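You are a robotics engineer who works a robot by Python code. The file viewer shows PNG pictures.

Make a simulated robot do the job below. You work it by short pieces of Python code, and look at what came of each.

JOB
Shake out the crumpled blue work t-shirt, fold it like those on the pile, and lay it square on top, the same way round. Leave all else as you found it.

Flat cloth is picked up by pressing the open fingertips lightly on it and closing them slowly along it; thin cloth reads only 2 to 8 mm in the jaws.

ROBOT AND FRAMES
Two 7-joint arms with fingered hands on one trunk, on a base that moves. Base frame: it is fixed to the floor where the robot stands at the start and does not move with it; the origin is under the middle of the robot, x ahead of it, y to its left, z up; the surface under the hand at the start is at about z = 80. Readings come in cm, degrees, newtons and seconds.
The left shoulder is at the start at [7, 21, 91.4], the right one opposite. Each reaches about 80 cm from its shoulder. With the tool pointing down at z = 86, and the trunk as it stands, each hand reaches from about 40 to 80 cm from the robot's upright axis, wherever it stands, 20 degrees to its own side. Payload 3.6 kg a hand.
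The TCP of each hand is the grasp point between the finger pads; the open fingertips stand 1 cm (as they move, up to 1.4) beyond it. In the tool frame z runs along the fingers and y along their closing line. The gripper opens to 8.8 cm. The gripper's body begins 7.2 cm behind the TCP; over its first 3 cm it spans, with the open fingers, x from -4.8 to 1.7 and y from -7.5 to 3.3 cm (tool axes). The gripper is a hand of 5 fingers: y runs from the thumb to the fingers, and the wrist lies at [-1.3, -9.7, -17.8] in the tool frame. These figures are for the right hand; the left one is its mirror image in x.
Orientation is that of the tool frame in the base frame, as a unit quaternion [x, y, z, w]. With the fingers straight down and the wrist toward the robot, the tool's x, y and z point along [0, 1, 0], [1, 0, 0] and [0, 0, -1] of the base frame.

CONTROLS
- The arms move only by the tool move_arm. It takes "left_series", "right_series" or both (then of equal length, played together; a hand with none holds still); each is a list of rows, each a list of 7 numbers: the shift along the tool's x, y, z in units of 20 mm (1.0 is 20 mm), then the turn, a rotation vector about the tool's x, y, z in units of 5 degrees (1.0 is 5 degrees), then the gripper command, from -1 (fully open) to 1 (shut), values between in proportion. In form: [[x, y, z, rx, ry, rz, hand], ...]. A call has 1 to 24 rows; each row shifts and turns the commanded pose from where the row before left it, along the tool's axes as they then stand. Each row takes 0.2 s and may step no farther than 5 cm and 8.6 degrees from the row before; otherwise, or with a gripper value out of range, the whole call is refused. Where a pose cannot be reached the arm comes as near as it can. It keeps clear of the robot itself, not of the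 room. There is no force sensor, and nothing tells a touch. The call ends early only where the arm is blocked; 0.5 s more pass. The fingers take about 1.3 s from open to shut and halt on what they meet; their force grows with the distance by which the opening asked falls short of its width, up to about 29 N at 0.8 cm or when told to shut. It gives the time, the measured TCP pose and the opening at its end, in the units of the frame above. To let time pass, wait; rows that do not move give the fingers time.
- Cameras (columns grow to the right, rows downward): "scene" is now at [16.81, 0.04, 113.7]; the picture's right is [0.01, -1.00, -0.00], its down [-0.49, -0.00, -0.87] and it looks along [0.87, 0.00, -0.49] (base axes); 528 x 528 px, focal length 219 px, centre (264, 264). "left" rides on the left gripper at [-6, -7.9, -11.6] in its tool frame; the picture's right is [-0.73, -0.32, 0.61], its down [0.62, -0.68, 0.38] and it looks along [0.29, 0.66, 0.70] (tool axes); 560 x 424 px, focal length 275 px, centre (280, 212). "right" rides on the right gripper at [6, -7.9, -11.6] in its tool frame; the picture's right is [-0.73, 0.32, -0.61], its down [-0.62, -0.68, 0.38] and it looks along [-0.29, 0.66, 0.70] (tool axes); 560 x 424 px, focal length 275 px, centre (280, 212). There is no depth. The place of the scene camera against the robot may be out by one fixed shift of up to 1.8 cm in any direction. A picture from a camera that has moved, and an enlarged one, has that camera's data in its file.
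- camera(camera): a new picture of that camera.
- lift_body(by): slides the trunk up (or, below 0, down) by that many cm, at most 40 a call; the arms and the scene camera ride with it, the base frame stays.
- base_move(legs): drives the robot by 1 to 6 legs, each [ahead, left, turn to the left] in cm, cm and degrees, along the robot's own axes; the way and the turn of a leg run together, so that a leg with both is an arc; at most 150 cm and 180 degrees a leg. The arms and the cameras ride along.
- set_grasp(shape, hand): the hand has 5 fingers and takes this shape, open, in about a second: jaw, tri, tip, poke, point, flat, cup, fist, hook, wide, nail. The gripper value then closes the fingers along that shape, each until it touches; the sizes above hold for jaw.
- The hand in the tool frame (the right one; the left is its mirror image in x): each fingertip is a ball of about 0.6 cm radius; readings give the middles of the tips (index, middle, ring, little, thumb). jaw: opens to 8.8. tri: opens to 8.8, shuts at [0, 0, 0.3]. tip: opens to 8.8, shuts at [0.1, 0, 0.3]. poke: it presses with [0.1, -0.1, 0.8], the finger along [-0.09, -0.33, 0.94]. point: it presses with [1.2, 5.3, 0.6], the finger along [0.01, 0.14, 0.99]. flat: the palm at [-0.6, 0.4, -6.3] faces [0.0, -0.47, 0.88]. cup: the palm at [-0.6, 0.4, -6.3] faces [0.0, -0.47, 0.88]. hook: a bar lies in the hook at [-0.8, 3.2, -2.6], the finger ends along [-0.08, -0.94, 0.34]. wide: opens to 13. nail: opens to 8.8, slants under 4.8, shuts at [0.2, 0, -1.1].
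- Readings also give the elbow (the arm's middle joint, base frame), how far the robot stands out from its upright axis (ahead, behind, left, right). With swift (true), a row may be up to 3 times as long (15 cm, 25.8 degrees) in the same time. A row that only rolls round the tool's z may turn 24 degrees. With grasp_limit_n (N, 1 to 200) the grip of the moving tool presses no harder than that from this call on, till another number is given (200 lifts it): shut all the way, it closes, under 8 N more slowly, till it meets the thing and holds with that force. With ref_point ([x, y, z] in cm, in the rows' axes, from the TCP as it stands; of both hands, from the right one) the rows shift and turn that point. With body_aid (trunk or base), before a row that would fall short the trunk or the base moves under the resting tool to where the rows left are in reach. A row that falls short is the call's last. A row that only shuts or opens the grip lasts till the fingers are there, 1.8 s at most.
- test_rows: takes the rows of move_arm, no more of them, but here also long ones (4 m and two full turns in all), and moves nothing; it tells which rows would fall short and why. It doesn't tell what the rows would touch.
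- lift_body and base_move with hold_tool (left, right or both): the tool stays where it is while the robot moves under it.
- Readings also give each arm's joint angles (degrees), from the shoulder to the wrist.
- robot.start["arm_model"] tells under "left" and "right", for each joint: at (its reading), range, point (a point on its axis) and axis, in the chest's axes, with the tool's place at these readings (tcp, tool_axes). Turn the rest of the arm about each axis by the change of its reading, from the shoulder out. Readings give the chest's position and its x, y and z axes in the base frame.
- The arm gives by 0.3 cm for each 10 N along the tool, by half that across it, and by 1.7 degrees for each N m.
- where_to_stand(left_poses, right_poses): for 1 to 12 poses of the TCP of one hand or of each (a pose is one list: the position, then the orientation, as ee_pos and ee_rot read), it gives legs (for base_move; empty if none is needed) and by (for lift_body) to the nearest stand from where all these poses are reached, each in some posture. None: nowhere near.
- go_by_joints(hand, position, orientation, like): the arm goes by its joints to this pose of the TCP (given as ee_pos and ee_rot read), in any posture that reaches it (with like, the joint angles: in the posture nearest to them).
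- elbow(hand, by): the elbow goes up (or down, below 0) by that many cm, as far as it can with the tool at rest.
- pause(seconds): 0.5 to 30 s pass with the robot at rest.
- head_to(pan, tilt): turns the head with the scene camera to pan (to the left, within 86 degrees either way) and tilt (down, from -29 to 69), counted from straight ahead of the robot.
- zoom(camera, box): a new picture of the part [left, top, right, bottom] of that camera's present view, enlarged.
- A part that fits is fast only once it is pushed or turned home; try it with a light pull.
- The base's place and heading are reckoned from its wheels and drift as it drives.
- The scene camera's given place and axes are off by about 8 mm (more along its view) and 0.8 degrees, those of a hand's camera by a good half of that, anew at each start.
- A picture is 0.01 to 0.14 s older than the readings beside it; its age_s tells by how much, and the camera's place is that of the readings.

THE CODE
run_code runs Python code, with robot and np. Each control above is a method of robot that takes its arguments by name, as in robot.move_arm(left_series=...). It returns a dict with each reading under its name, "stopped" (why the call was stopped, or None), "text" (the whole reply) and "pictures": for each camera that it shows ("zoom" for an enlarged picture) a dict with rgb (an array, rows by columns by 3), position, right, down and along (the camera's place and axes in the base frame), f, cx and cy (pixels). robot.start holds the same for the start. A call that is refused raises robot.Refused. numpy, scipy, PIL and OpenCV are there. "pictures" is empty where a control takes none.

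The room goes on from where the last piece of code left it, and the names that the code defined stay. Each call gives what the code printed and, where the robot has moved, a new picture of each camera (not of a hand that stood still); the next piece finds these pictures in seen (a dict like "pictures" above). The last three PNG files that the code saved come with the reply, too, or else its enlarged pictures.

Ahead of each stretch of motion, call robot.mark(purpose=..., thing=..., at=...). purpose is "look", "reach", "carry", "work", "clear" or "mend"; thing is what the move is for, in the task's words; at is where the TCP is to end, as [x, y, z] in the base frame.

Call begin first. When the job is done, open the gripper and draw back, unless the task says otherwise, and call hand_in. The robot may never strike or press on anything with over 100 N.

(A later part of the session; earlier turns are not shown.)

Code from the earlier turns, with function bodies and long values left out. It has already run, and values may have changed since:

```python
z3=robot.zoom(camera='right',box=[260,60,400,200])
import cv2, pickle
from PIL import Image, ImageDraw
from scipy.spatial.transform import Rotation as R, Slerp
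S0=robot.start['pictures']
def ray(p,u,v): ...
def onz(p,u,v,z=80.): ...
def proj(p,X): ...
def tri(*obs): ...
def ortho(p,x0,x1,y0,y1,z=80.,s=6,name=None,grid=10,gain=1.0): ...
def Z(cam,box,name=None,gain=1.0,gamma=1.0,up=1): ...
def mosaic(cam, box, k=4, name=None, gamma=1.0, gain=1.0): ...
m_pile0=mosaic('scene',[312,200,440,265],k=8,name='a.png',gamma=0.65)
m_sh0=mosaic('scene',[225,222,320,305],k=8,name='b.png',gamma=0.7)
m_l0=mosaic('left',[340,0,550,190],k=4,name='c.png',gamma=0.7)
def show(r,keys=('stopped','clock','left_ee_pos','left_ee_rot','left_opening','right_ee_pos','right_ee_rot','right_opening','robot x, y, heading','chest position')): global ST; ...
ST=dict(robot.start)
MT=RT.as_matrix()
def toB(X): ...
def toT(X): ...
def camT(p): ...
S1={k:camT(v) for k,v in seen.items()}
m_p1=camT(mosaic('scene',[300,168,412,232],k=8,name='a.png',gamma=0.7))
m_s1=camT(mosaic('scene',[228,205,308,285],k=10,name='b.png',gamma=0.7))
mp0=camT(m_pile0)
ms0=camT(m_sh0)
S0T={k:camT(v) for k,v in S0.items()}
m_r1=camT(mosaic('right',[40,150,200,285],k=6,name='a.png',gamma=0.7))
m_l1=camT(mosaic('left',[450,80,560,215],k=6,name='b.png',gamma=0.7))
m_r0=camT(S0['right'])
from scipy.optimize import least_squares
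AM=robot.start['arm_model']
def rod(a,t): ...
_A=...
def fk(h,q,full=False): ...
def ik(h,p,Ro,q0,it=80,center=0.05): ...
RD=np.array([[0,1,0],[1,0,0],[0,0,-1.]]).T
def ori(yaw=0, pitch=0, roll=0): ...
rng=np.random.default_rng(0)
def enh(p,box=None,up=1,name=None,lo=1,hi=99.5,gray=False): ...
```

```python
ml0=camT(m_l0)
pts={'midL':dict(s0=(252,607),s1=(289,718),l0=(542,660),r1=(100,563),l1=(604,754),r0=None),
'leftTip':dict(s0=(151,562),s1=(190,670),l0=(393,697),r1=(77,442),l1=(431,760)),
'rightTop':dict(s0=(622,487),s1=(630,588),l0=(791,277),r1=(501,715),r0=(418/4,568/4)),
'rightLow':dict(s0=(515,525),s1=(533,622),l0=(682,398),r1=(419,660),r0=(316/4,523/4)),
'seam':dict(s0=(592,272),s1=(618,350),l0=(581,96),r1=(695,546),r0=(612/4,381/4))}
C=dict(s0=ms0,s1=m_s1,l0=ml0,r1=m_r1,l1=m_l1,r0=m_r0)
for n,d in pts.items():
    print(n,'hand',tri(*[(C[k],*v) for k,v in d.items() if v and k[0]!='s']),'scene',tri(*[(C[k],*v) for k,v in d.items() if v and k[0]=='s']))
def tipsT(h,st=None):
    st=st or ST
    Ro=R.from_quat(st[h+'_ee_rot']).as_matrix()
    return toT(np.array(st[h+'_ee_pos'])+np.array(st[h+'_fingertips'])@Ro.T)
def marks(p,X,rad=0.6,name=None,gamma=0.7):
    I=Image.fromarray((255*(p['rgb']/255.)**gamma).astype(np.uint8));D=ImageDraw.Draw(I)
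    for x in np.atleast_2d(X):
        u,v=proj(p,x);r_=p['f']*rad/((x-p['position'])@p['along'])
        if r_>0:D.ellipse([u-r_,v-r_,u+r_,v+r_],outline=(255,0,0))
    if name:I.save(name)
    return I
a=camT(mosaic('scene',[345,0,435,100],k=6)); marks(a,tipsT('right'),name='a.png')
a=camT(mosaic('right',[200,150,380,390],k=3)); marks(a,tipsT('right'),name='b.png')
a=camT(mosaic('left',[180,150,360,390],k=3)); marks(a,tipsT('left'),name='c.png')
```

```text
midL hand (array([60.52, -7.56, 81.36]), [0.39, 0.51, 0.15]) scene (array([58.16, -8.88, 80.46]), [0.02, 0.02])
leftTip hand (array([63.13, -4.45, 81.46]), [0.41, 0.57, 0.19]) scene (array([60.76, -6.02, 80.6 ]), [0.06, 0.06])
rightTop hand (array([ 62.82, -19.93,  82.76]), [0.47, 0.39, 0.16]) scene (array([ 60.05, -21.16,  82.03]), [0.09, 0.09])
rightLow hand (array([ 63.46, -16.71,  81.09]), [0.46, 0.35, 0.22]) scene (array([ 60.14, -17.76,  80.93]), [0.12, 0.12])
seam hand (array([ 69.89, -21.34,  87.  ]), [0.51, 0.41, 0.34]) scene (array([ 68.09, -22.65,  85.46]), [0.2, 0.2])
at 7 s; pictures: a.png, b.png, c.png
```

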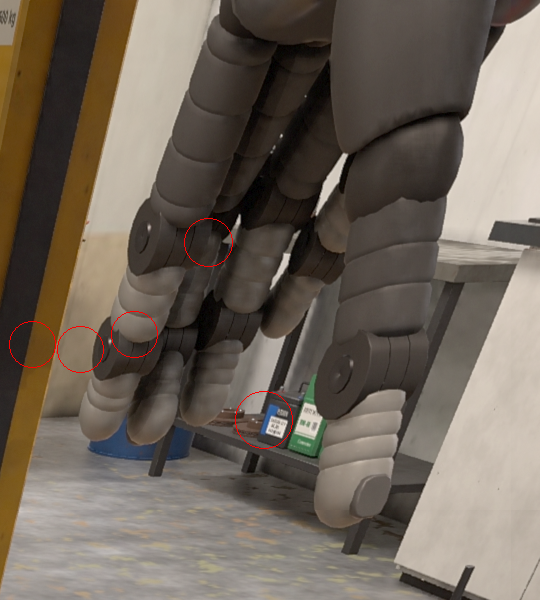

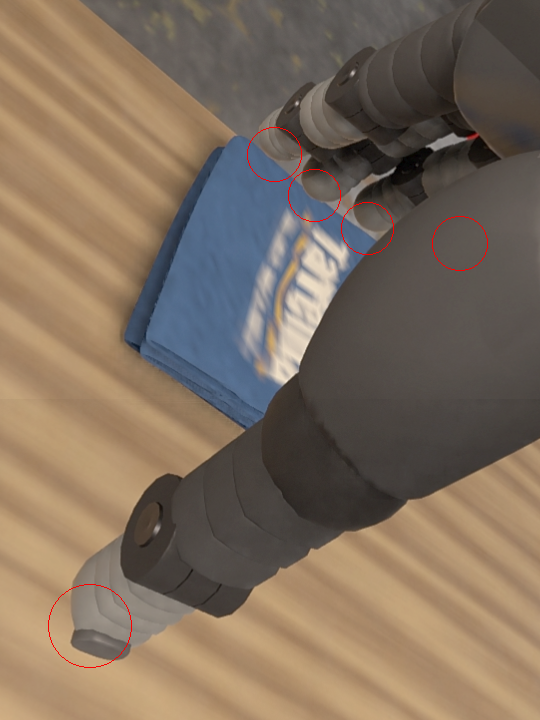

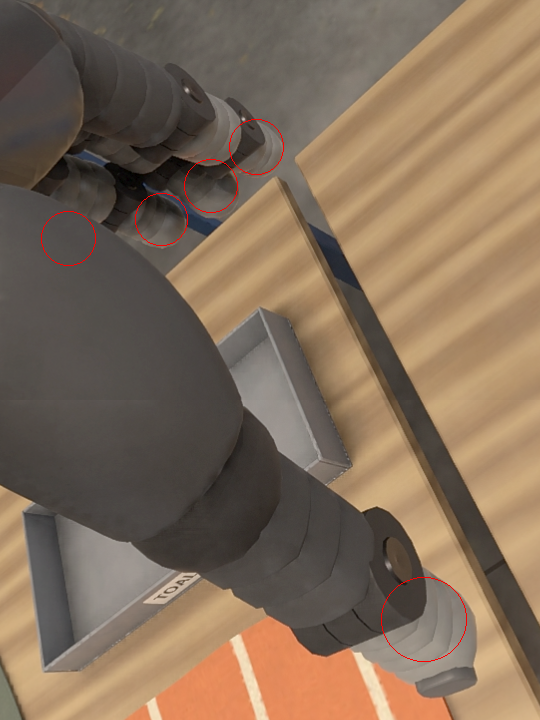

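```python
def sub(p,l,t,k):
    q=dict(p);q['f']=p['f']*k;q['cx']=(p['cx']-l)*k;q['cy']=(p['cy']-t)*k;return q
OBS=[]  # (camname, cam(T, raw), pointname or xyz, u, v, sigma_deg)
cn=dict(s='scene',l='left',r='right')
for n,d in pts.items():
    for k,v in d.items():
        if v: OBS.append((cn[k[0]],C[k],n,v[0],v[1],0.1 if n!='seam' else 0.25))
z3T=camT(z3['pictures']['zoom']); rr=sub(S1['right'],200,150,3); ll=sub(S1['left'],180,150,3); ss=sub(S1['scene'],345,0,6)
for n,a,b in [('ptnl',(336,340),(290,411)),('pbnl',(298,422),(252,465)),('ptnr',(952,277),(832,314)),('ptfl',(68,148),(93,140)),('ptfr',(553,113),(553,70)),('pcf',(672,161),(651,130)),('pcn',(897,252),(805,263)),('pbnr',(884,380),(763,396))]:
    OBS+= [('scene',mp0,n,*a,0.12),('scene',m_p1,n,*b,0.12)]
OBS+=[('right',z3T,'ptnl',146,272,.15),('right',z3T,'pbnl',105,297,.15),('right',z3T,'ptfl',192,46,.2),('right',rr,'ptnl',147,344,.2),('right',rr,'pbnl',125,342,.2),('right',rr,'ptfl',233,137,.2)]
OBS+=[('scene',S0T['scene'],'Tfl',119.5,236,.2),('scene',S1['scene'],'Tfl',131.5,209.5,.2),('left',ll,'Tfl',295,160,.1),('scene',mp0,'Tfr',960,155,.1),('scene',S1['scene'],'Tfr',415,176,.2),('scene',S1['scene'],'Tnl',79,394,.2)]
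tr=tipsT('right');tl=tipsT('left')
for i,uv in enumerate([(103,415),(151,420),(205,401),(284,315),(345,498)]): OBS.append(('scene',ss,tr[i],*uv,.3))
for i,uv in {0:(281,138),1:(322,178),2:(377,210),4:(108,608)}.items(): OBS.append(('right',rr,tr[i],*uv,.6))
for i,uv in {0:(258,150),1:(212,190),2:(160,222),4:(438,636)}.items(): OBS.append(('left',ll,tl[i],*uv,.6))
def corr(p,cam,x):
    q=dict(p);B=np.array([p['right'],p['down'],p['along']],float).T
    B=R.from_matrix(B).as_matrix()
    o={'scene':0,'left':6,'right':12}[cam]
    pos=np.array(p['position'])+B@x[o:o+3]
    if cam=='scene': pos=pos+R.from_euler('z',p.get('hd',10.7)-10.7,degrees=True).apply(x[18:21])
    B=B@R.from_rotvec(np.radians(x[o+3:o+6])).as_matrix()
    q['position']=pos;q['right'],q['down'],q['along']=B.T;return q
for p in(ms0,mp0,S0T['scene']): p['hd']=-0.2
def BA(OBS):
    names=sorted({o[2] for o in OBS if isinstance(o[2],str)})
    X0=[]
    for n in names:
        ob=[(o[1],o[3],o[4]) for o in OBS if isinstance(o[2],str) and o[2]==n]
        X0.append(tri(*ob)[0] if len(ob)>1 else onz(*ob[0]))
    sig=np.r_[.45,.45,.7,.5,.5,.5,[.3,.3,.4,.3,.3,.3]*2,1,1,1]
    def res(x):
        X=dict(zip(names,x[22:].reshape(-1,3)));r=list(x[:21]/sig)+[(x[21]-80)/.7]
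        for cam,p,n,u,v,s in OBS:
            q=corr(p,cam,x);P=X[n] if isinstance(n,str) else n
            o,d=ray(q,u,v);e=(P-o)/np.linalg.norm(P-o)
            r+=list(np.degrees(np.cross(d,e))/s)
        for n in names:
            if n[0]=='T': r.append((X[n][2]-x[21])/.05)
            if n in('pbnl','pbnr'): r.append((X[n][2]-x[21]-.3)/.2)
            if n in('midL','leftTip'): r.append((X[n][2]-x[21]-.3)/.3)
        return np.array(r)
    s=least_squares(res,np.r_[np.zeros(21),80,np.ravel(X0)],loss='soft_l1')
    return s.x,dict(zip(names,s.x[22:].reshape(-1,3))),s
XC,PT,s=BA(OBS)
print(XC[:6],XC[6:12],XC[12:18],XC[18:22],s.cost,len(s.fun))
for k,v in PT.items():print(k,v)
print(np.sqrt(np.diag(np.linalg.inv(s.jac.T@s.jac)))[:22])
```

```text
[-0.64 -0.52 -0.33  0.73 -0.1  -0.61] [-0.11 -0.06  0.19  0.12  0.06  0.28] [-0.26  0.2  -0.17 -0.52  0.18 -0.13] [ 0.58  0.91 -0.08 80.41] 20.36892800659715 227
Tfl [109.21  41.41  80.41]
Tfr [ 111.27 -106.8    80.41]
Tnl [34.5  40.15 80.41]
leftTip [63.2  -4.64 80.72]
midL [60.51 -7.7  80.65]
pbnl [ 80.46 -43.37  80.71]
pbnr [ 80.63 -73.24  80.68]
pcf [102.09 -77.63  84.2 ]
pcn [ 87.26 -78.48  84.19]
ptfl [105.01 -42.19  85.68]
ptfr [107.81 -73.73  85.5 ]
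ptnl [ 79.16 -43.49  85.28]
ptnr [ 81.23 -75.38  85.37]
rightLow [ 63.22 -16.9   80.69]
rightTop [ 62.54 -20.13  82.37]
seam [ 69.75 -21.5   86.57]
[0.75 0.59 0.36 0.26 0.18 0.16 0.09 0.11 0.21 0.22 0.16 0.18 0.11 0.12
 0.22 0.21 0.18 0.16 0.4  0.77 0.49 0.29]
at 7 s; pictures: none, as the robot has not moved
```

```python
def fix(p,cam):
    q=camT(p); q['hd']=ST['robot x, y, heading'][2]; q['raw']=dict(q); return corr(q,cam,XC)
def MZ(cam,box,k=4,name=None,gamma=0.7): return fix(mosaic(cam,box,k=k,name=name,gamma=gamma),cam)
def pose(h):
    return toT(ST[h+'_ee_pos']), MT.T@R.from_quat(ST[h+'_ee_rot']).as_matrix()
def quatB(Ro): return R.from_matrix(MT@Ro).as_quat().tolist()
def chest():
    return toT(ST['chest position']), MT.T@np.array(ST['chest axes']).T
def ikT(h,p,Ro,q0=None,ch=None,**k):
    c,Rc=ch or chest()
    q0=[60,45,-90,100,50,-60,40] if q0 is None else q0
    return ik(h,Rc.T@(np.array(p,float)-c),Rc.T@Ro,q0,**k)
def CH(u,v,z,hd=0): return np.array([u,v,z],float),R.from_euler('z',hd,degrees=True).as_matrix()
def g_of(o): return float(np.clip(1-2*o/8.8,-1,1))
GR={'left':-1.,'right':-1.}
from scipy.interpolate import PchipInterpolator, CubicSpline
def dense(h,wps,start=None,smooth=True):
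    # wps: list of (pos, R or None, grip or None); returns function of s in [0,len]
    p0,R0=start or pose(h);P=[p0];Rs=[R0];G=[GR[h]]
    for w in wps:
        P.append(np.array(w[0],float) if w[0] is not None else P[-1]);Rs.append(w[1] if len(w)>1 and w[1] is not None else Rs[-1]);G.append(w[2] if len(w)>2 and w[2] is not None else G[-1])
    return np.array(P),R.from_matrix(np.array(Rs)),np.array(G)
def plan(left=None,right=None,step=3.5,rstep=7.5,ease=True,n=None):
    W={h:dense(h,w) for h,w in(('left',left),('right',right)) if w is not None}
    K=len(next(iter(W.values()))[0])
    seg=np.max([np.maximum(np.linalg.norm(np.diff(P,axis=0),axis=1)/step,np.degrees((Rr[:-1].inv()*Rr[1:]).magnitude())/rstep) for P,Rr,G in W.values()],axis=0)
    seg=np.maximum(seg,0.05);T=np.r_[0,np.cumsum(seg)]
    F={h:(PchipInterpolator(T,P) if K>2 else (lambda t,P=P:P[0]+np.outer(t/T[-1],P[1]-P[0])),Slerp(T,Rr),G) for h,(P,Rr,G) in W.items()}
    tt=np.linspace(0,T[-1],400)
    ds=np.max([np.maximum(np.linalg.norm(np.diff(f(tt),axis=0),axis=1)/step,np.degrees((s(tt[:-1]).inv()*s(tt[1:])).magnitude())/rstep) for f,s,G in F.values()],axis=0)
    L=np.r_[0,np.cumsum(ds+1e-6)]
    N=n or max(1,int(np.ceil(L[-1]+(1.0 if ease and L[-1]>1.5 else 0))))
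    w=np.ones(N)
    if ease and N>2: w[0]=w[-1]=.5
    ts=np.clip(np.interp(np.cumsum(w)/w.sum()*L[-1],L,tt),0,T[-1])
    return {h:[(p,r_,g) for p,r_,g in zip(f(ts),s(ts).as_matrix(),np.interp(ts,T,G))] for h,(f,s,G) in F.items()}
def rows_of(h,seq,start=None):
    p,Ro=start or pose(h);out=[]
    for q,Rq,g in seq:
        out.append([float(x) for x in np.r_[Ro.T@(np.array(q)-p)/2,np.degrees(R.from_matrix(Ro.T@Rq).as_rotvec())/5,np.clip(g,-1,1)]]);p,Ro=np.array(q),Rq
    return out
def test(pl):
    N=len(next(iter(pl.values())));k=int(np.ceil(N/24))
    idx=list(range(N-1,-1,-k))[::-1]
    r=robot.test_rows(**{h+'_series':rows_of(h,[s[i] for i in idx]) for h,s in pl.items()});print('test:',N,'rows;',r['text'][:600]);return r
def state():
    for h in('left','right'):
        p,Ro=pose(h);print(h,p,'z',Ro[:,2],'y',Ro[:,1],'open',ST[h+'_opening'],'q',[int(x) for x in ST[h+'_joint angles']],'elbow',toT(ST[h+'_elbow']))
    print('chest',chest()[0],'hd',round(ST['robot x, y, heading'][2]-10.7,1),'t',ST['clock'])
def upd(r):
    ST.update({k:v for k,v in r.items() if k!='pictures'})
    if r.get('stopped'): print('STOPPED:',r['stopped'])
    return r
def run(pl,**kw):
    N=len(next(iter(pl.values())));nc=int(np.ceil(N/24));b=np.linspace(0,N,nc+1).round().astype(int)
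    for i in range(nc):
        r=upd(robot.move_arm(**{h+'_series':rows_of(h,s[b[i]:b[i+1]]) for h,s in pl.items()},**kw))
        for h,s in pl.items():
            GR[h]=float(s[b[i+1]-1][2]);e=pose(h)[0]-s[b[i+1]-1][0]
            if np.linalg.norm(e)>.4: print(h,'off by',e)
        if r.get('stopped'): print(r['text'][:400]);return False
    return True
def go(left=None,right=None,step=3.5,rstep=7.5,ease=True,n=None,**kw): return run(plan(left,right,step,rstep,ease,n),**kw)
def grip(left=None,right=None,n=1,**kw):
    pl={h:[(*pose(h),GR[h]+(g-GR[h])*(i+1)/n) for i in range(n)] for h,g in(('left',left),('right',right)) if g is not None}
    return run(pl,**kw)
def mark(purpose,thing,at): robot.mark(purpose=purpose,thing=thing,at=[round(float(x),1) for x in toB(at)])
ZT=80.3
for h,p,o in[('right',(56,-22,96),ori(40,20)),('right',(63,-20,83),ori(0,35)),('right',(63,-20,83),ori(90,0,-30)),('right',(63,-20,83),ori(45,20)),('right',(55,-15,150),ori(30,70)),('left',(48,10,100),ori(-20,25)),('left',(55,-12,100),ori(-60,70))]:
    print(h,p,ikT(h,p,o))
state()
```

```text
right (56, -22, 96) (array([ 56.17,  64.93, -69.49, 103.28,  80.29, -26.15,  -7.28]), np.float64(0.0), np.float64(6.430475672496355e-14))
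right (63, -20, 83) (array([ 28.33,  35.07, -52.42,  85.15, -29.17, -37.07,  82.52]), np.float64(1.5888218580782548e-14), np.float64(1.987941029487207e-14))
right (63, -20, 83) (array([ 48.34,  36.23, -56.7 ,  63.76,  94.32, -46.45, -97.1 ]), np.float64(2.040878629308206e-14), np.float64(3.2261376989012434e-14))
right (63, -20, 83) (array([ 38.98,  35.49, -44.33,  64.96,  93.84, -36.5 , -54.19]), np.float64(3.197442310920451e-14), np.float64(3.0886874989665186e-14))
right (55, -15, 150) (array([ 99.65,  52.28, -51.19, 106.03,  52.45, -38.73,  43.12]), np.float64(1.475552811121985e-14), np.float64(1.1793836675933867e-14))
left (48, 10, 100) (array([ 55.98,  55.12, -74.65, 135.44,  11.59, -63.43,  69.12]), np.float64(1.464821375527116e-14), np.float64(2.0449337577550653e-14))
left (55, -12, 100) (array([ 33.1 ,  14.35, -52.2 ,  83.48,  -9.72,  17.69,  46.19]), np.float64(2.3898437090739062e-14), np.float64(3.9247043510956195e-14))
left [ 50.3   20.77 135.47] z [-0.  0. -1.] y [ 1.  0. -0.] open 8.78 q [-16, 144, 45, 90, 120, -70, 38] elbow [ 16.51  37.56 145.92]
right [ 52.26 -25.31 134.44] z [ 0.  0. -1.] y [1. 0. 0.] open 8.71 q [148, 46, -116, 87, -74, 81, -143] elbow [ 20.15 -41.46 140.53]
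chest [  0.23  -0.08 121.5 ] hd 0.0 t 6.6
at 7 s; pictures: none, as the robot has not moved
```

```python
def gbj(h,p,Ro,like=None):
    q=ikT(h,p,Ro,like)
    print('ik',q)
    return upd(robot.go_by_joints(hand=h,position=toB(p).tolist(),orientation=quatB(Ro),like=[float(x) for x in q[0]]))
mark('reach','hem corner of the blue t-shirt',(58,-23,94))
r=gbj('right',(58,-23,94),ori(35,15));state()
mr2=MZ('right',[0,0,340,330],k=3,name='a.png')
```

```text
ik (array([ 56.92,  60.59, -69.56,  97.93,  72.59, -31.42,   0.81]), np.float64(4.6728652726691796e-14), np.float64(1.8045213429130547e-14))
left [ 50.31  20.75 135.48] z [-0.  0. -1.] y [ 1.  0. -0.] open 8.78 q [-16, 144, 45, 90, 120, -70, 38] elbow [ 16.51  37.56 145.92]
right [ 58.01 -23.12  93.87] z [ 0.21  0.15 -0.97] y [0.79 0.55 0.26] open 8.77 q [56, 60, -68, 98, 72, -32, 0] elbow [ 21.97 -46.44 112.6 ]
chest [  0.25  -0.1  121.55] hd 0.0 t 9.7
at 10 s; pictures: scene, right, a.png
```

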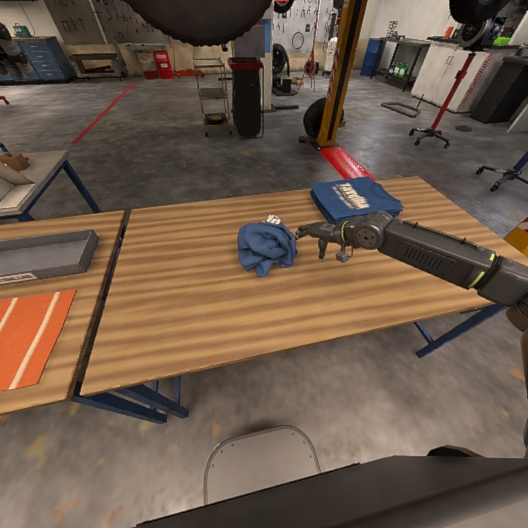

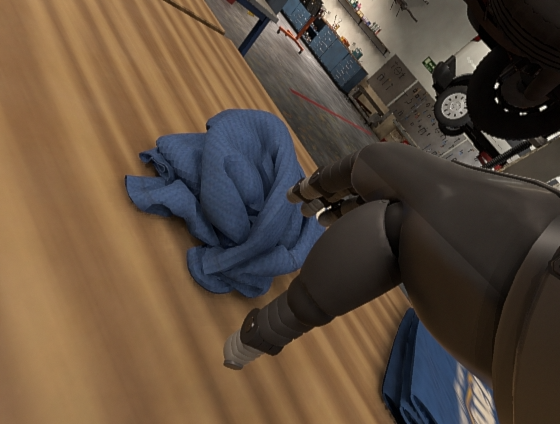

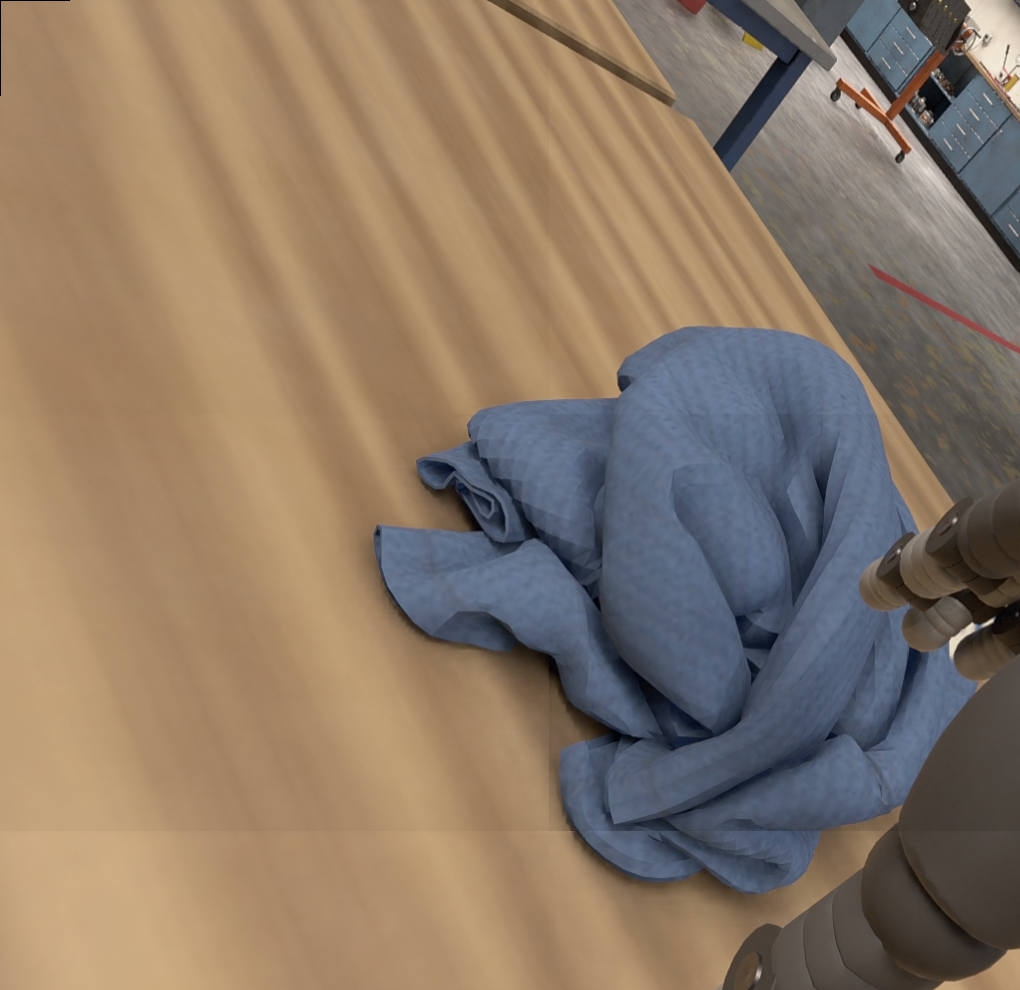

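```python
def view(p,target,size=20,px=900,up=(0,0,1),name=None,gamma=0.7,cl=False):
    # re-aim picture p at a point, upright
    o=np.array(p['position']);a=np.array(target,float)-o;d=np.linalg.norm(a);a/=d
    r_=np.cross(a,up);r_/=np.linalg.norm(r_);dn=np.cross(a,r_)
    q=dict(position=o,right=r_,down=dn,along=a,f=px*d/size,cx=px/2,cy=px/2)
    U,V=np.meshgrid(np.arange(px)+.5,np.arange(px)+.5)
    Dr=a+r_*((U-px/2)/q['f'])[...,None]+dn*((V-px/2)/q['f'])[...,None]
    uv=proj(p,Dr+o).astype(np.float32)
    q['rgb']=cv2.remap(np.ascontiguousarray(p['rgb']),uv[...,0]-.5,uv[...,1]-.5,cv2.INTER_CUBIC)
    if name:
        im=(255*(q['rgb']/255.)**gamma).astype(np.uint8)
        Image.fromarray(enh(im) if cl else im).save(name)
    return q
mr2b=MZ('right',[150,170,320,320],k=6)
vr=view(mr2b,(65,-20,83),14,name='a.png',cl=True)
vl=view(corr(ml0,'left',XC),(65,-20,83),14,name='b.png',cl=True)
vs=view(corr(m_r1,'right',XC),(65,-20,83),14,name='c.png',cl=True)
for n,uv in dict(midL=(375,528),leftTip=(417,462),rightTop=(614,823),rightLow=(562,750),Tfl=(694,121)).items():
    OBS.append(('right',mr2['raw'],n,*uv,0.15))
XC,PT,s=BA(OBS)
print(XC[:6],XC[6:12],XC[12:18],XC[18:22],s.cost,len(s.fun))
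for k,v in PT.items():print(k,v)
```

```text
[-0.62 -0.45 -0.39  0.7  -0.11 -0.71] [-0.09 -0.06  0.15 -0.04  0.13  0.36] [-0.1   0.35 -0.21 -0.39 -0.05 -0.24] [ 0.5   0.95 -0.07 80.33] 25.03524892587575 242
Tfl [108.81  41.43  80.32]
Tfr [ 111.5  -107.02   80.33]
Tnl [34.25 40.21 80.33]
leftTip [62.99 -4.58 80.69]
midL [60.3  -7.63 80.67]
pbnl [ 80.42 -43.32  80.65]
pbnr [ 80.65 -73.29  80.61]
pcf [101.98 -77.5   84.22]
pcn [ 87.16 -78.37  84.22]
ptfl [104.83 -42.02  85.68]
ptfr [107.71 -73.6   85.52]
ptnl [ 79.09 -43.43  85.25]
ptnr [ 81.12 -75.28  85.4 ]
rightLow [ 63.06 -16.83  80.67]
rightTop [ 62.4  -20.09  82.29]
seam [ 69.65 -21.46  86.5 ]
at 10 s; pictures: a.png, b.png, c.png
```

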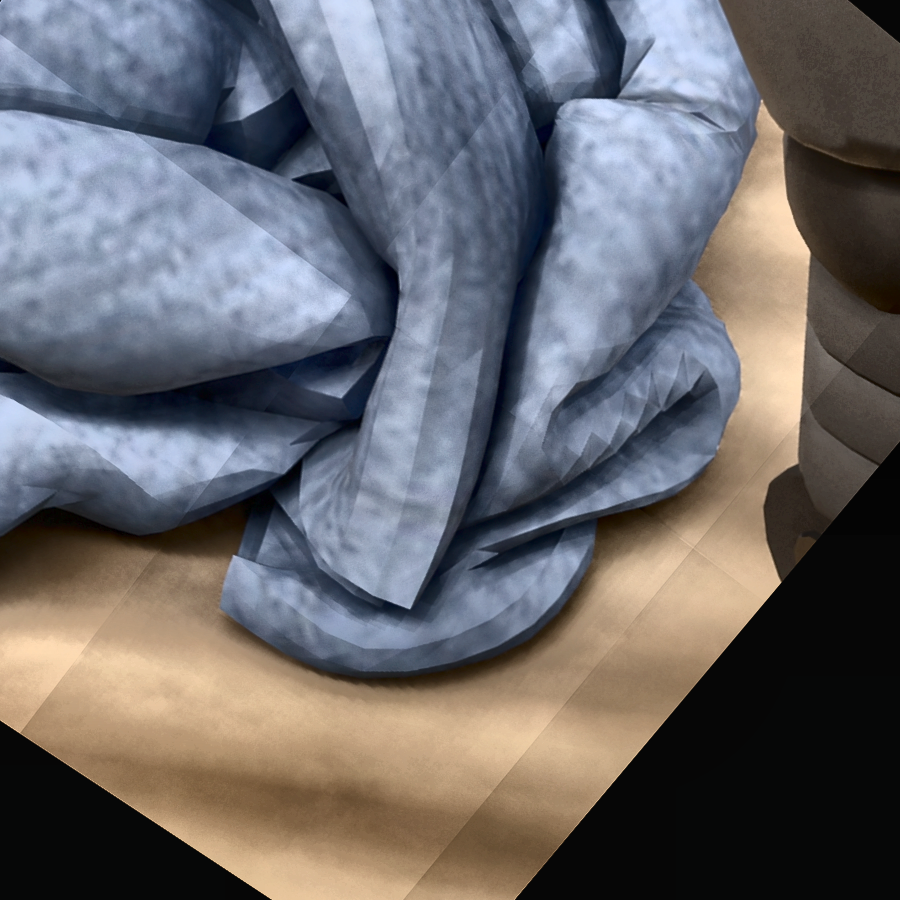

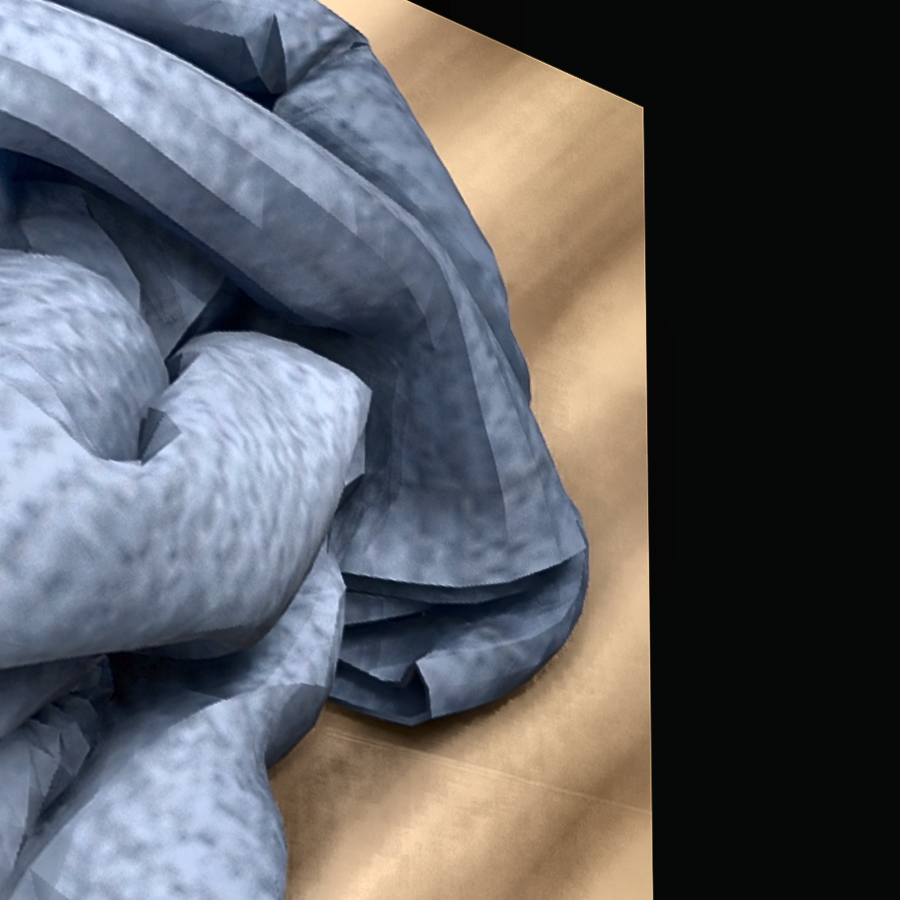

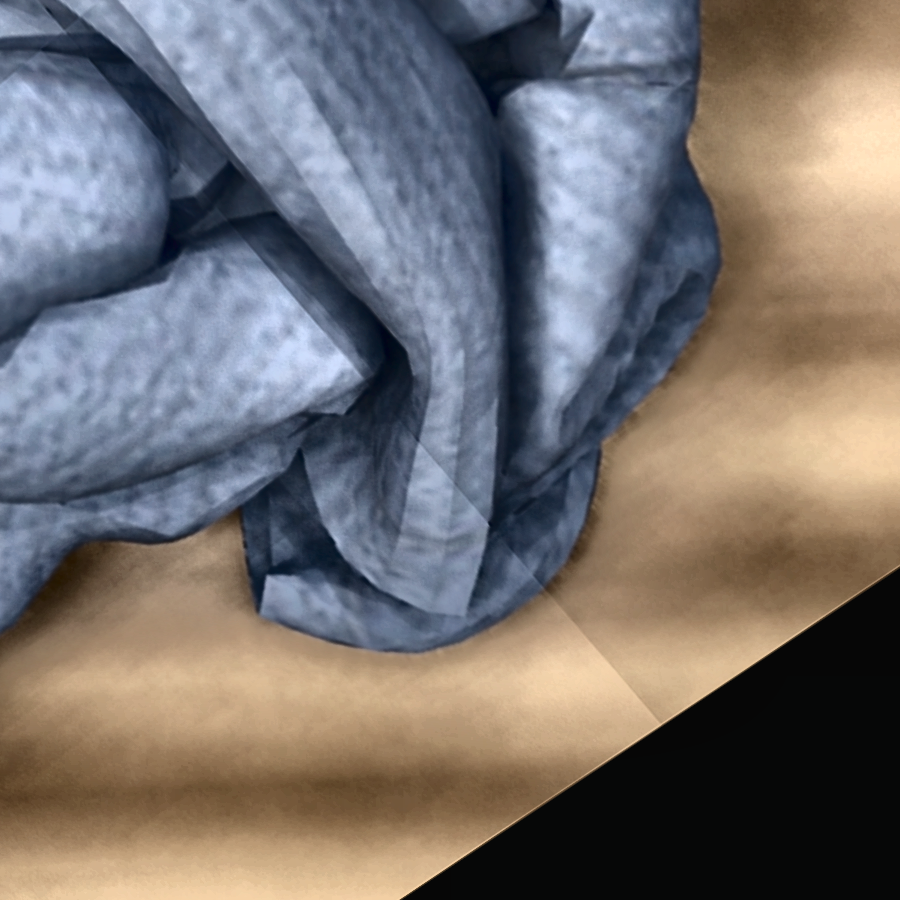

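```python
for n,a,b,c in [('corner',(410,608),(585,548),(467,613)),('stitchL',(352,510),(505,515),(405,530)),('bend',(398,262),(447,335),(415,350)),('nose',(350,295),(370,392),(330,340)),('hemL',(303,520),(400,582),(325,520)),('lowTop',(232,555),(415,657),(266,575)),('seamL',(563,102),(280,108),(502,97))]:
    print(n,tri((vr,*a),(vl,*b),(vs,*c)))
print('right edge stitch',tri((vr,456,528),(vs,487,535)))
print('sleeve pt',tri((vr,467,567),(vs,492,572)))
Rg=ori(90,0,-30);print(Rg, ikT('right',(63,-19.4,83),Rg,ST['right_joint angles']))
Rg=ori(90,0,30);print(Rg)
```

```text
corner (array([ 62.47, -20.09,  82.29]), [0.16, 0.04, 0.13])
stitchL (array([ 63.39, -19.11,  83.3 ]), [0.27, 0.09, 0.28])
bend (array([ 65.04, -19.37,  86.39]), [0.22, 0.52, 0.42])
nose (array([ 65.65, -18.34,  85.35]), [0.03, 0.36, 0.38])
hemL (array([ 64.24, -17.93,  82.01]), [0.24, 0.21, 0.08])
lowTop (array([ 63.34, -17.  ,  81.86]), [0.18, 0.1, 0.09])
seamL (array([ 69.1 , -20.97,  87.02]), [0.16, 0.13, 0.11])
right edge stitch (array([ 63.64, -20.46,  82.78]), [0.07, 0.07])
sleeve pt (array([ 63.19, -20.62,  82.41]), [0.03, 0.03])
[[-0.87  0.    0.5 ]
 [ 0.    1.   -0.  ]
 [-0.5   0.   -0.87]] (array([ 47.28,  35.18, -54.56,  64.12,  91.74, -47.19, -96.03]), np.float64(7.944109290391274e-15), np.float64(1.650426094637344e-14))
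[[-0.87  0.   -0.5 ]
 [ 0.    1.    0.  ]
 [ 0.5   0.   -0.87]]
at 10 s; pictures: none, as the robot has not moved
```

```python
Rg=ori(85,0,-38);Pg=np.array([63.55,-19.6,83.8]);zg=Rg[:,2]
pl=plan(right=[(Pg-5*zg,Rg,g_of(3.4)),(Pg,Rg,None)],step=2.5)
test(pl)
mark('reach','hem corner of the blue t-shirt',Pg)
run(pl);state();print(ST['right_fingertips'])
m=MZ('right',[150,130,400,380],k=4,name='a.png')
m=MZ('scene',[240,225,328,313],k=8,name='b.png')
```

```text
test: 11 rows; every row is in reach
right fingertips at the last pose, as now bent (base frame): [[65.3, -2.5, 83.5], [66.5, -2.3, 84.3], [67.4, -2.2, 85.4], [67.4, -2.4, 87.4], [66.7, -12.3, 83.9]]
left [ 50.29  20.77 135.49] z [-0.  0. -1.] y [ 1.  0. -0.] open 8.78 q [-16, 144, 45, 91, 120, -70, 38] elbow [ 16.51  37.56 145.92]
right [ 63.69 -19.53  84.02] z [ 0.62 -0.05 -0.79] y [0.09 1.   0.  ] open 3.47 q [54, 42, -73, 73, 94, -26, -87] elbow [ 27.24 -40.16 107.63]
chest [  0.27  -0.07 121.55] hd 0.0 t 13.2
[[0.53, 2.26, 0.35], [-0.89, 2.26, 0.3], [-2.41, 2.38, 0.03], [-3.53, 2.48, -0.97], [0.06, -2.43, 0.2]]
at 13 s; pictures: scene, right, a.png, b.png
```

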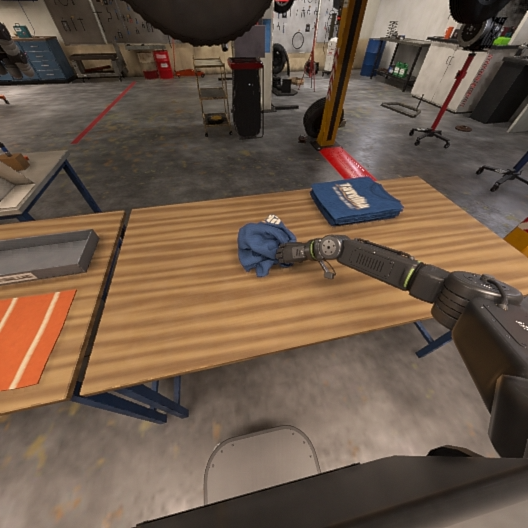

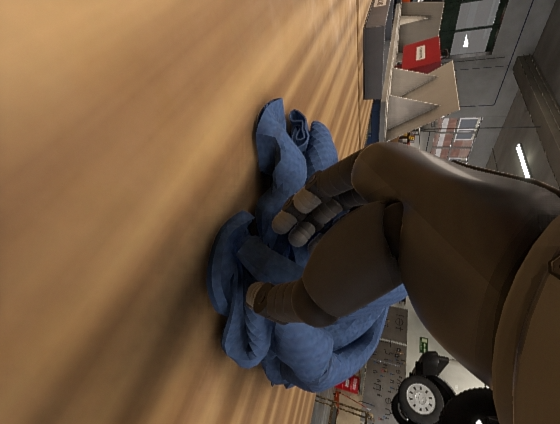

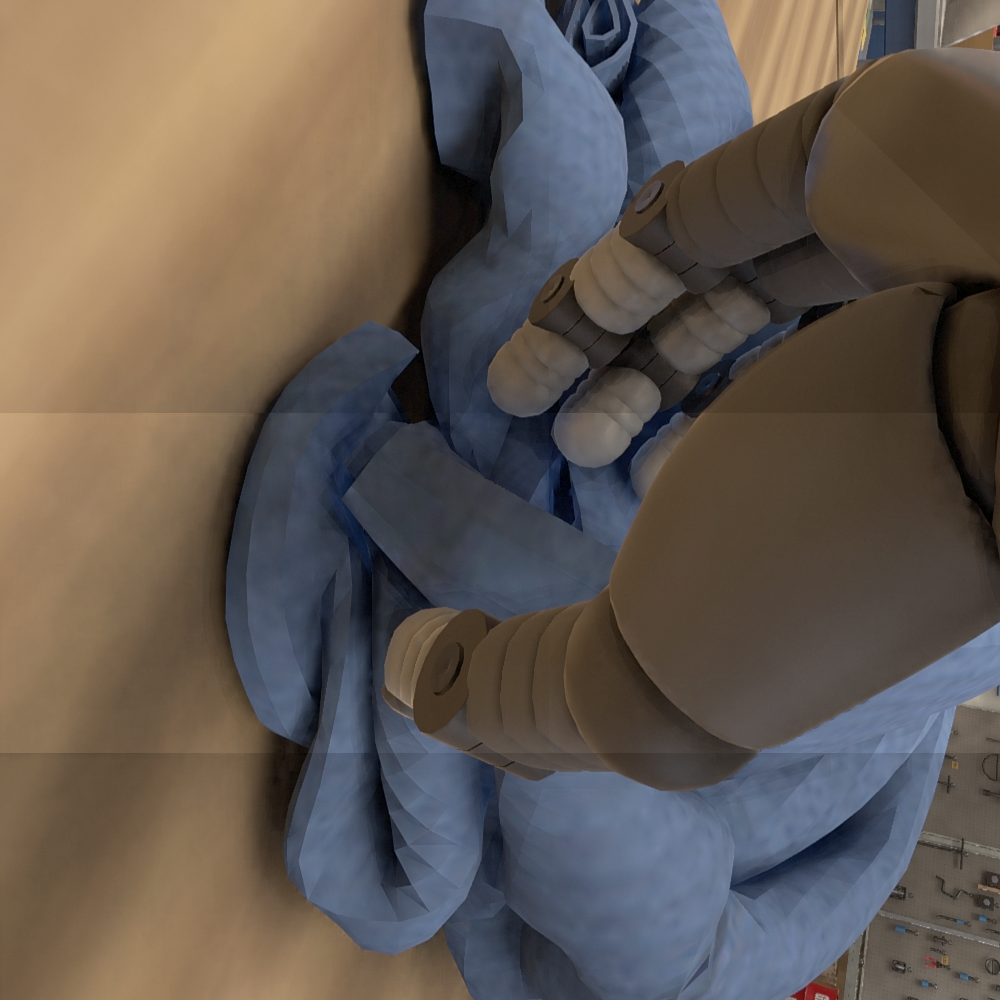

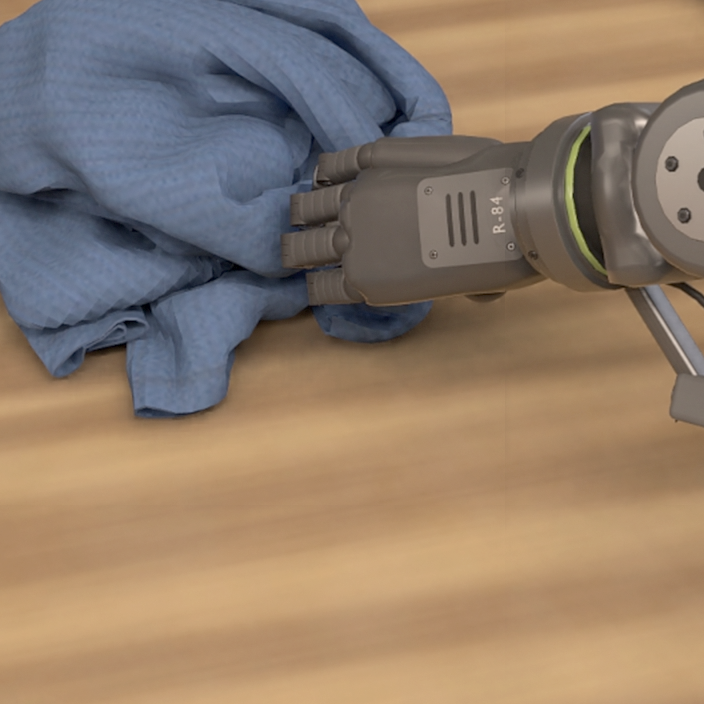

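```python
Pg2=np.array([64.15,-19.6,83.35])
mark('reach','hem corner of the blue t-shirt',Pg2)
run({'right':[(Pg2,Rg,GR['right']),(Pg2,Rg,0.5),(Pg2,Rg,0.75),(Pg2,Rg,1.0),(Pg2,Rg,1.0)]});state();print(ST['right_fingertips'])
m=MZ('right',[150,130,400,380],k=4,name='a.png')
```

```text
left [ 50.29  20.78 135.48] z [-0.  0. -1.] y [ 1.  0. -0.] open 8.78 q [-16, 144, 45, 91, 120, -70, 38] elbow [ 16.51  37.56 145.92]
right [ 64.17 -19.64  83.25] z [ 0.61 -0.05 -0.79] y [ 0.08  1.   -0.  ] open 0.58 q [53, 41, -72, 70, 96, -27, -90] elbow [ 27.54 -39.45 107.28]
chest [  0.27  -0.07 121.55] hd 0.0 t 15.3
[[0.54, 0.57, 0.15], [-0.93, 0.97, 0.25], [-2.29, 0.43, 0.12], [-3.6, 0.4, -1.02], [-0.18, 0.09, -0.24]]
at 15 s; pictures: scene, right, a.png
```

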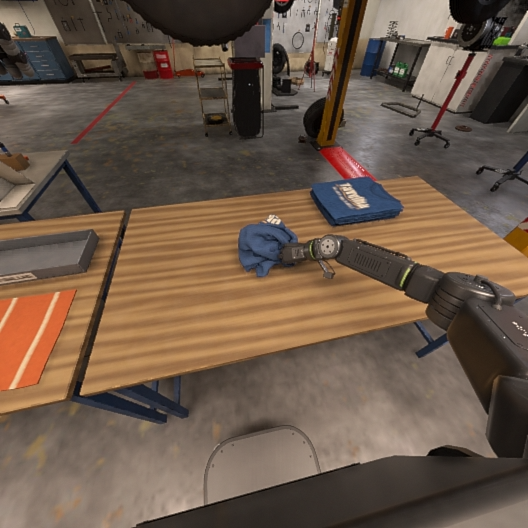

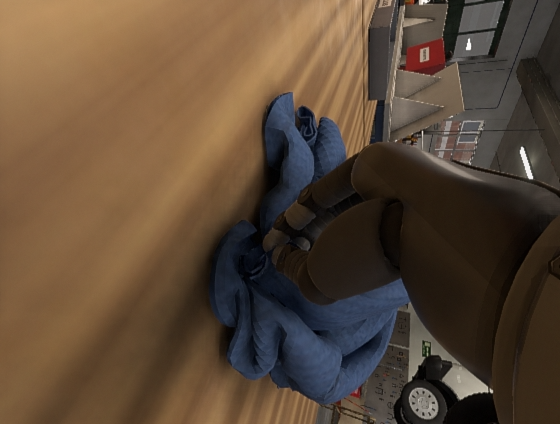

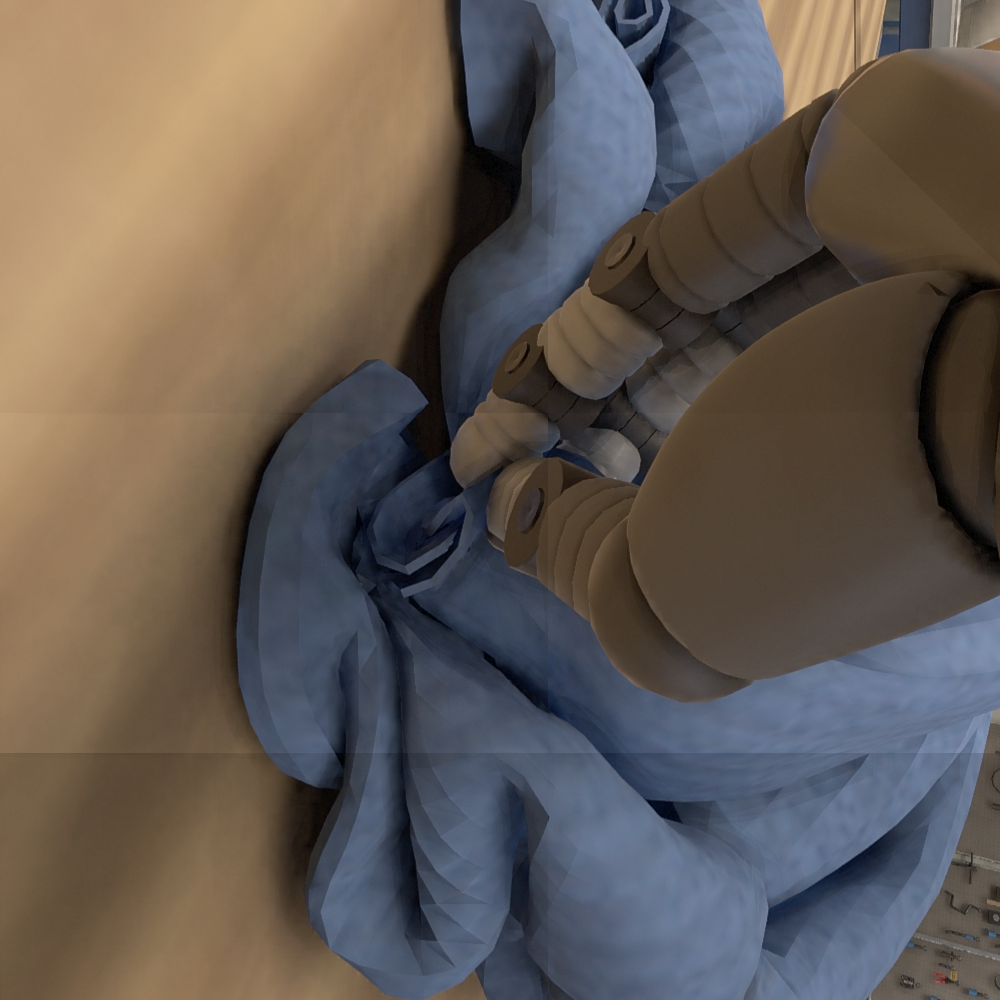

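```python
def track(h,seq,q0=None,ch=None,every=2):
    q=np.array(q0 if q0 is not None else ST[h+'_joint angles'],float)
    for i,(p,Ro,g) in enumerate(seq):
        q,ep,er=ikT(h,p,Ro,q,ch,it=12,center=0)
        if i%every==0 or i==len(seq)-1: print(h[0],i,p.round(0),q.round(0),round(ep,1),round(er,1))
pl=plan(right=[((64,-19,92),ori(75,5,-35),1),((62,-12,120),ori(45,35,-10),1)],step=3)
test(pl)
mark('work','blue t-shirt: lift it to hang',(62,-12,120))
run(pl);state()
m=MZ('scene',[170,60,370,330],k=4,name='b.png')
```

```text
test: 14 rows; every row is in reach
right fingertips at the last pose, as now bent (base frame): [[62.9, 0.6, 120.1], [64.2, 0.1, 120.5], [65.0, -1.2, 120.5], [65.6, -2.2, 121.7], [63.1, -0.3, 120.3]]
left [ 50.3   20.77 135.48] z [-0.  0. -1.] y [ 1.  0. -0.] open 8.78 q [-16, 144, 45, 90, 120, -70, 38] elbow [ 16.51  37.56 145.92]
right [ 61.92 -11.94 120.01] z [ 0.5   0.31 -0.81] y [0.51 0.65 0.56] open 0.01 q [80, 50, -63, 101, 77, -38, 0] elbow [ 28.32 -43.42 119.17]
chest [  0.28  -0.08 121.51] hd 0.0 t 18.8
at 20 s; pictures: scene, right, b.png
```

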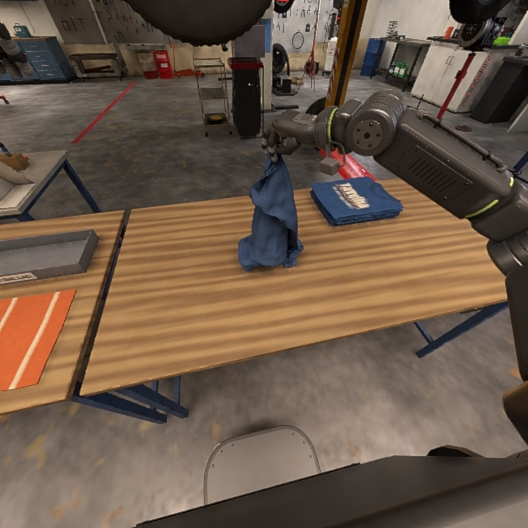

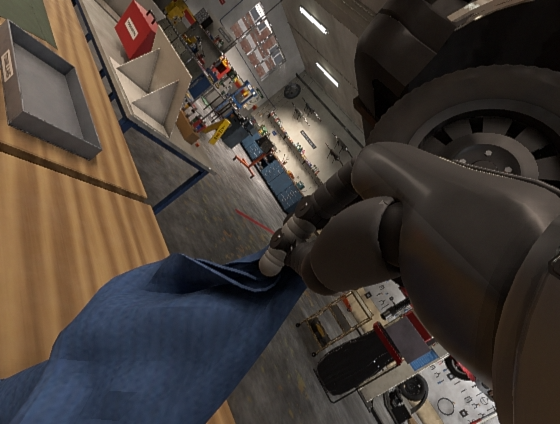

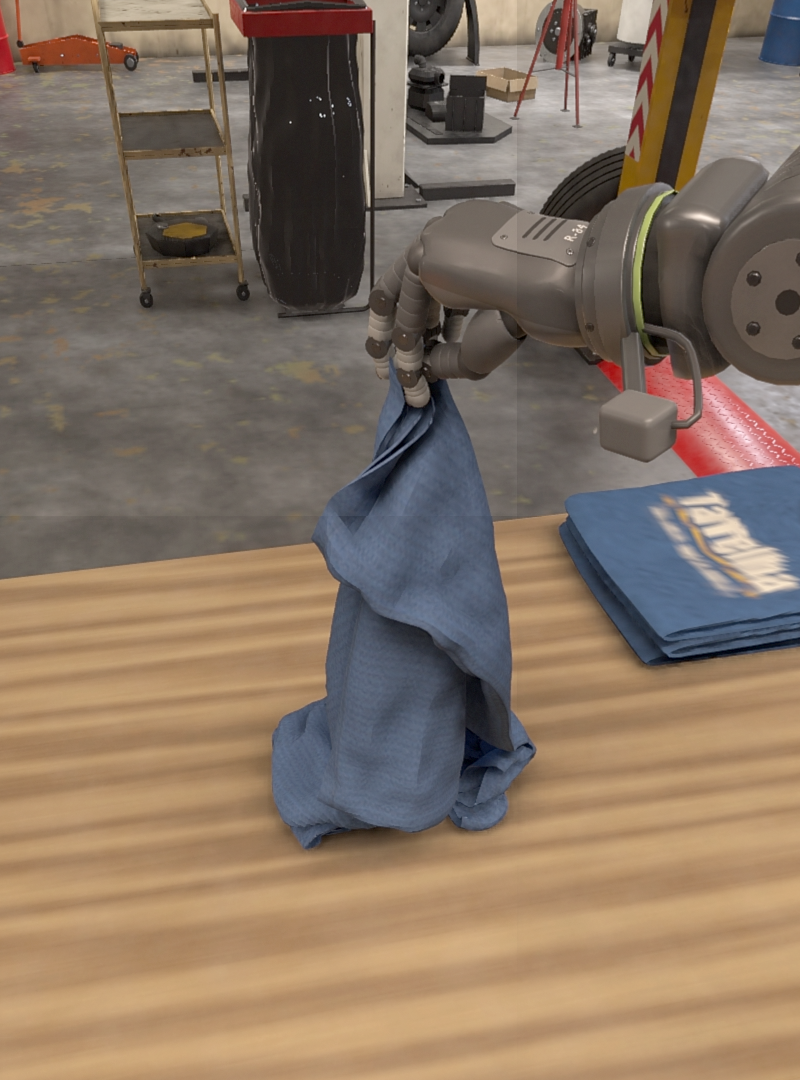

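```python
m=MZ('scene',[228,135,316,280],k=7); enh(m,name='a.png',up=1.2)
m2=MZ('right',[20,200,340,424],k=4); enh(m2,name='b.png')
print(ST['right_fingertips'])
```

```text
[[0.41, -0.91, -0.29], [-0.29, 1.31, 0.66], [-2.3, 0.17, 0.08], [-3.54, 0.05, -1.04], [-0.4, 0.69, -0.43]]
at 21 s; pictures: a.png, b.png
```

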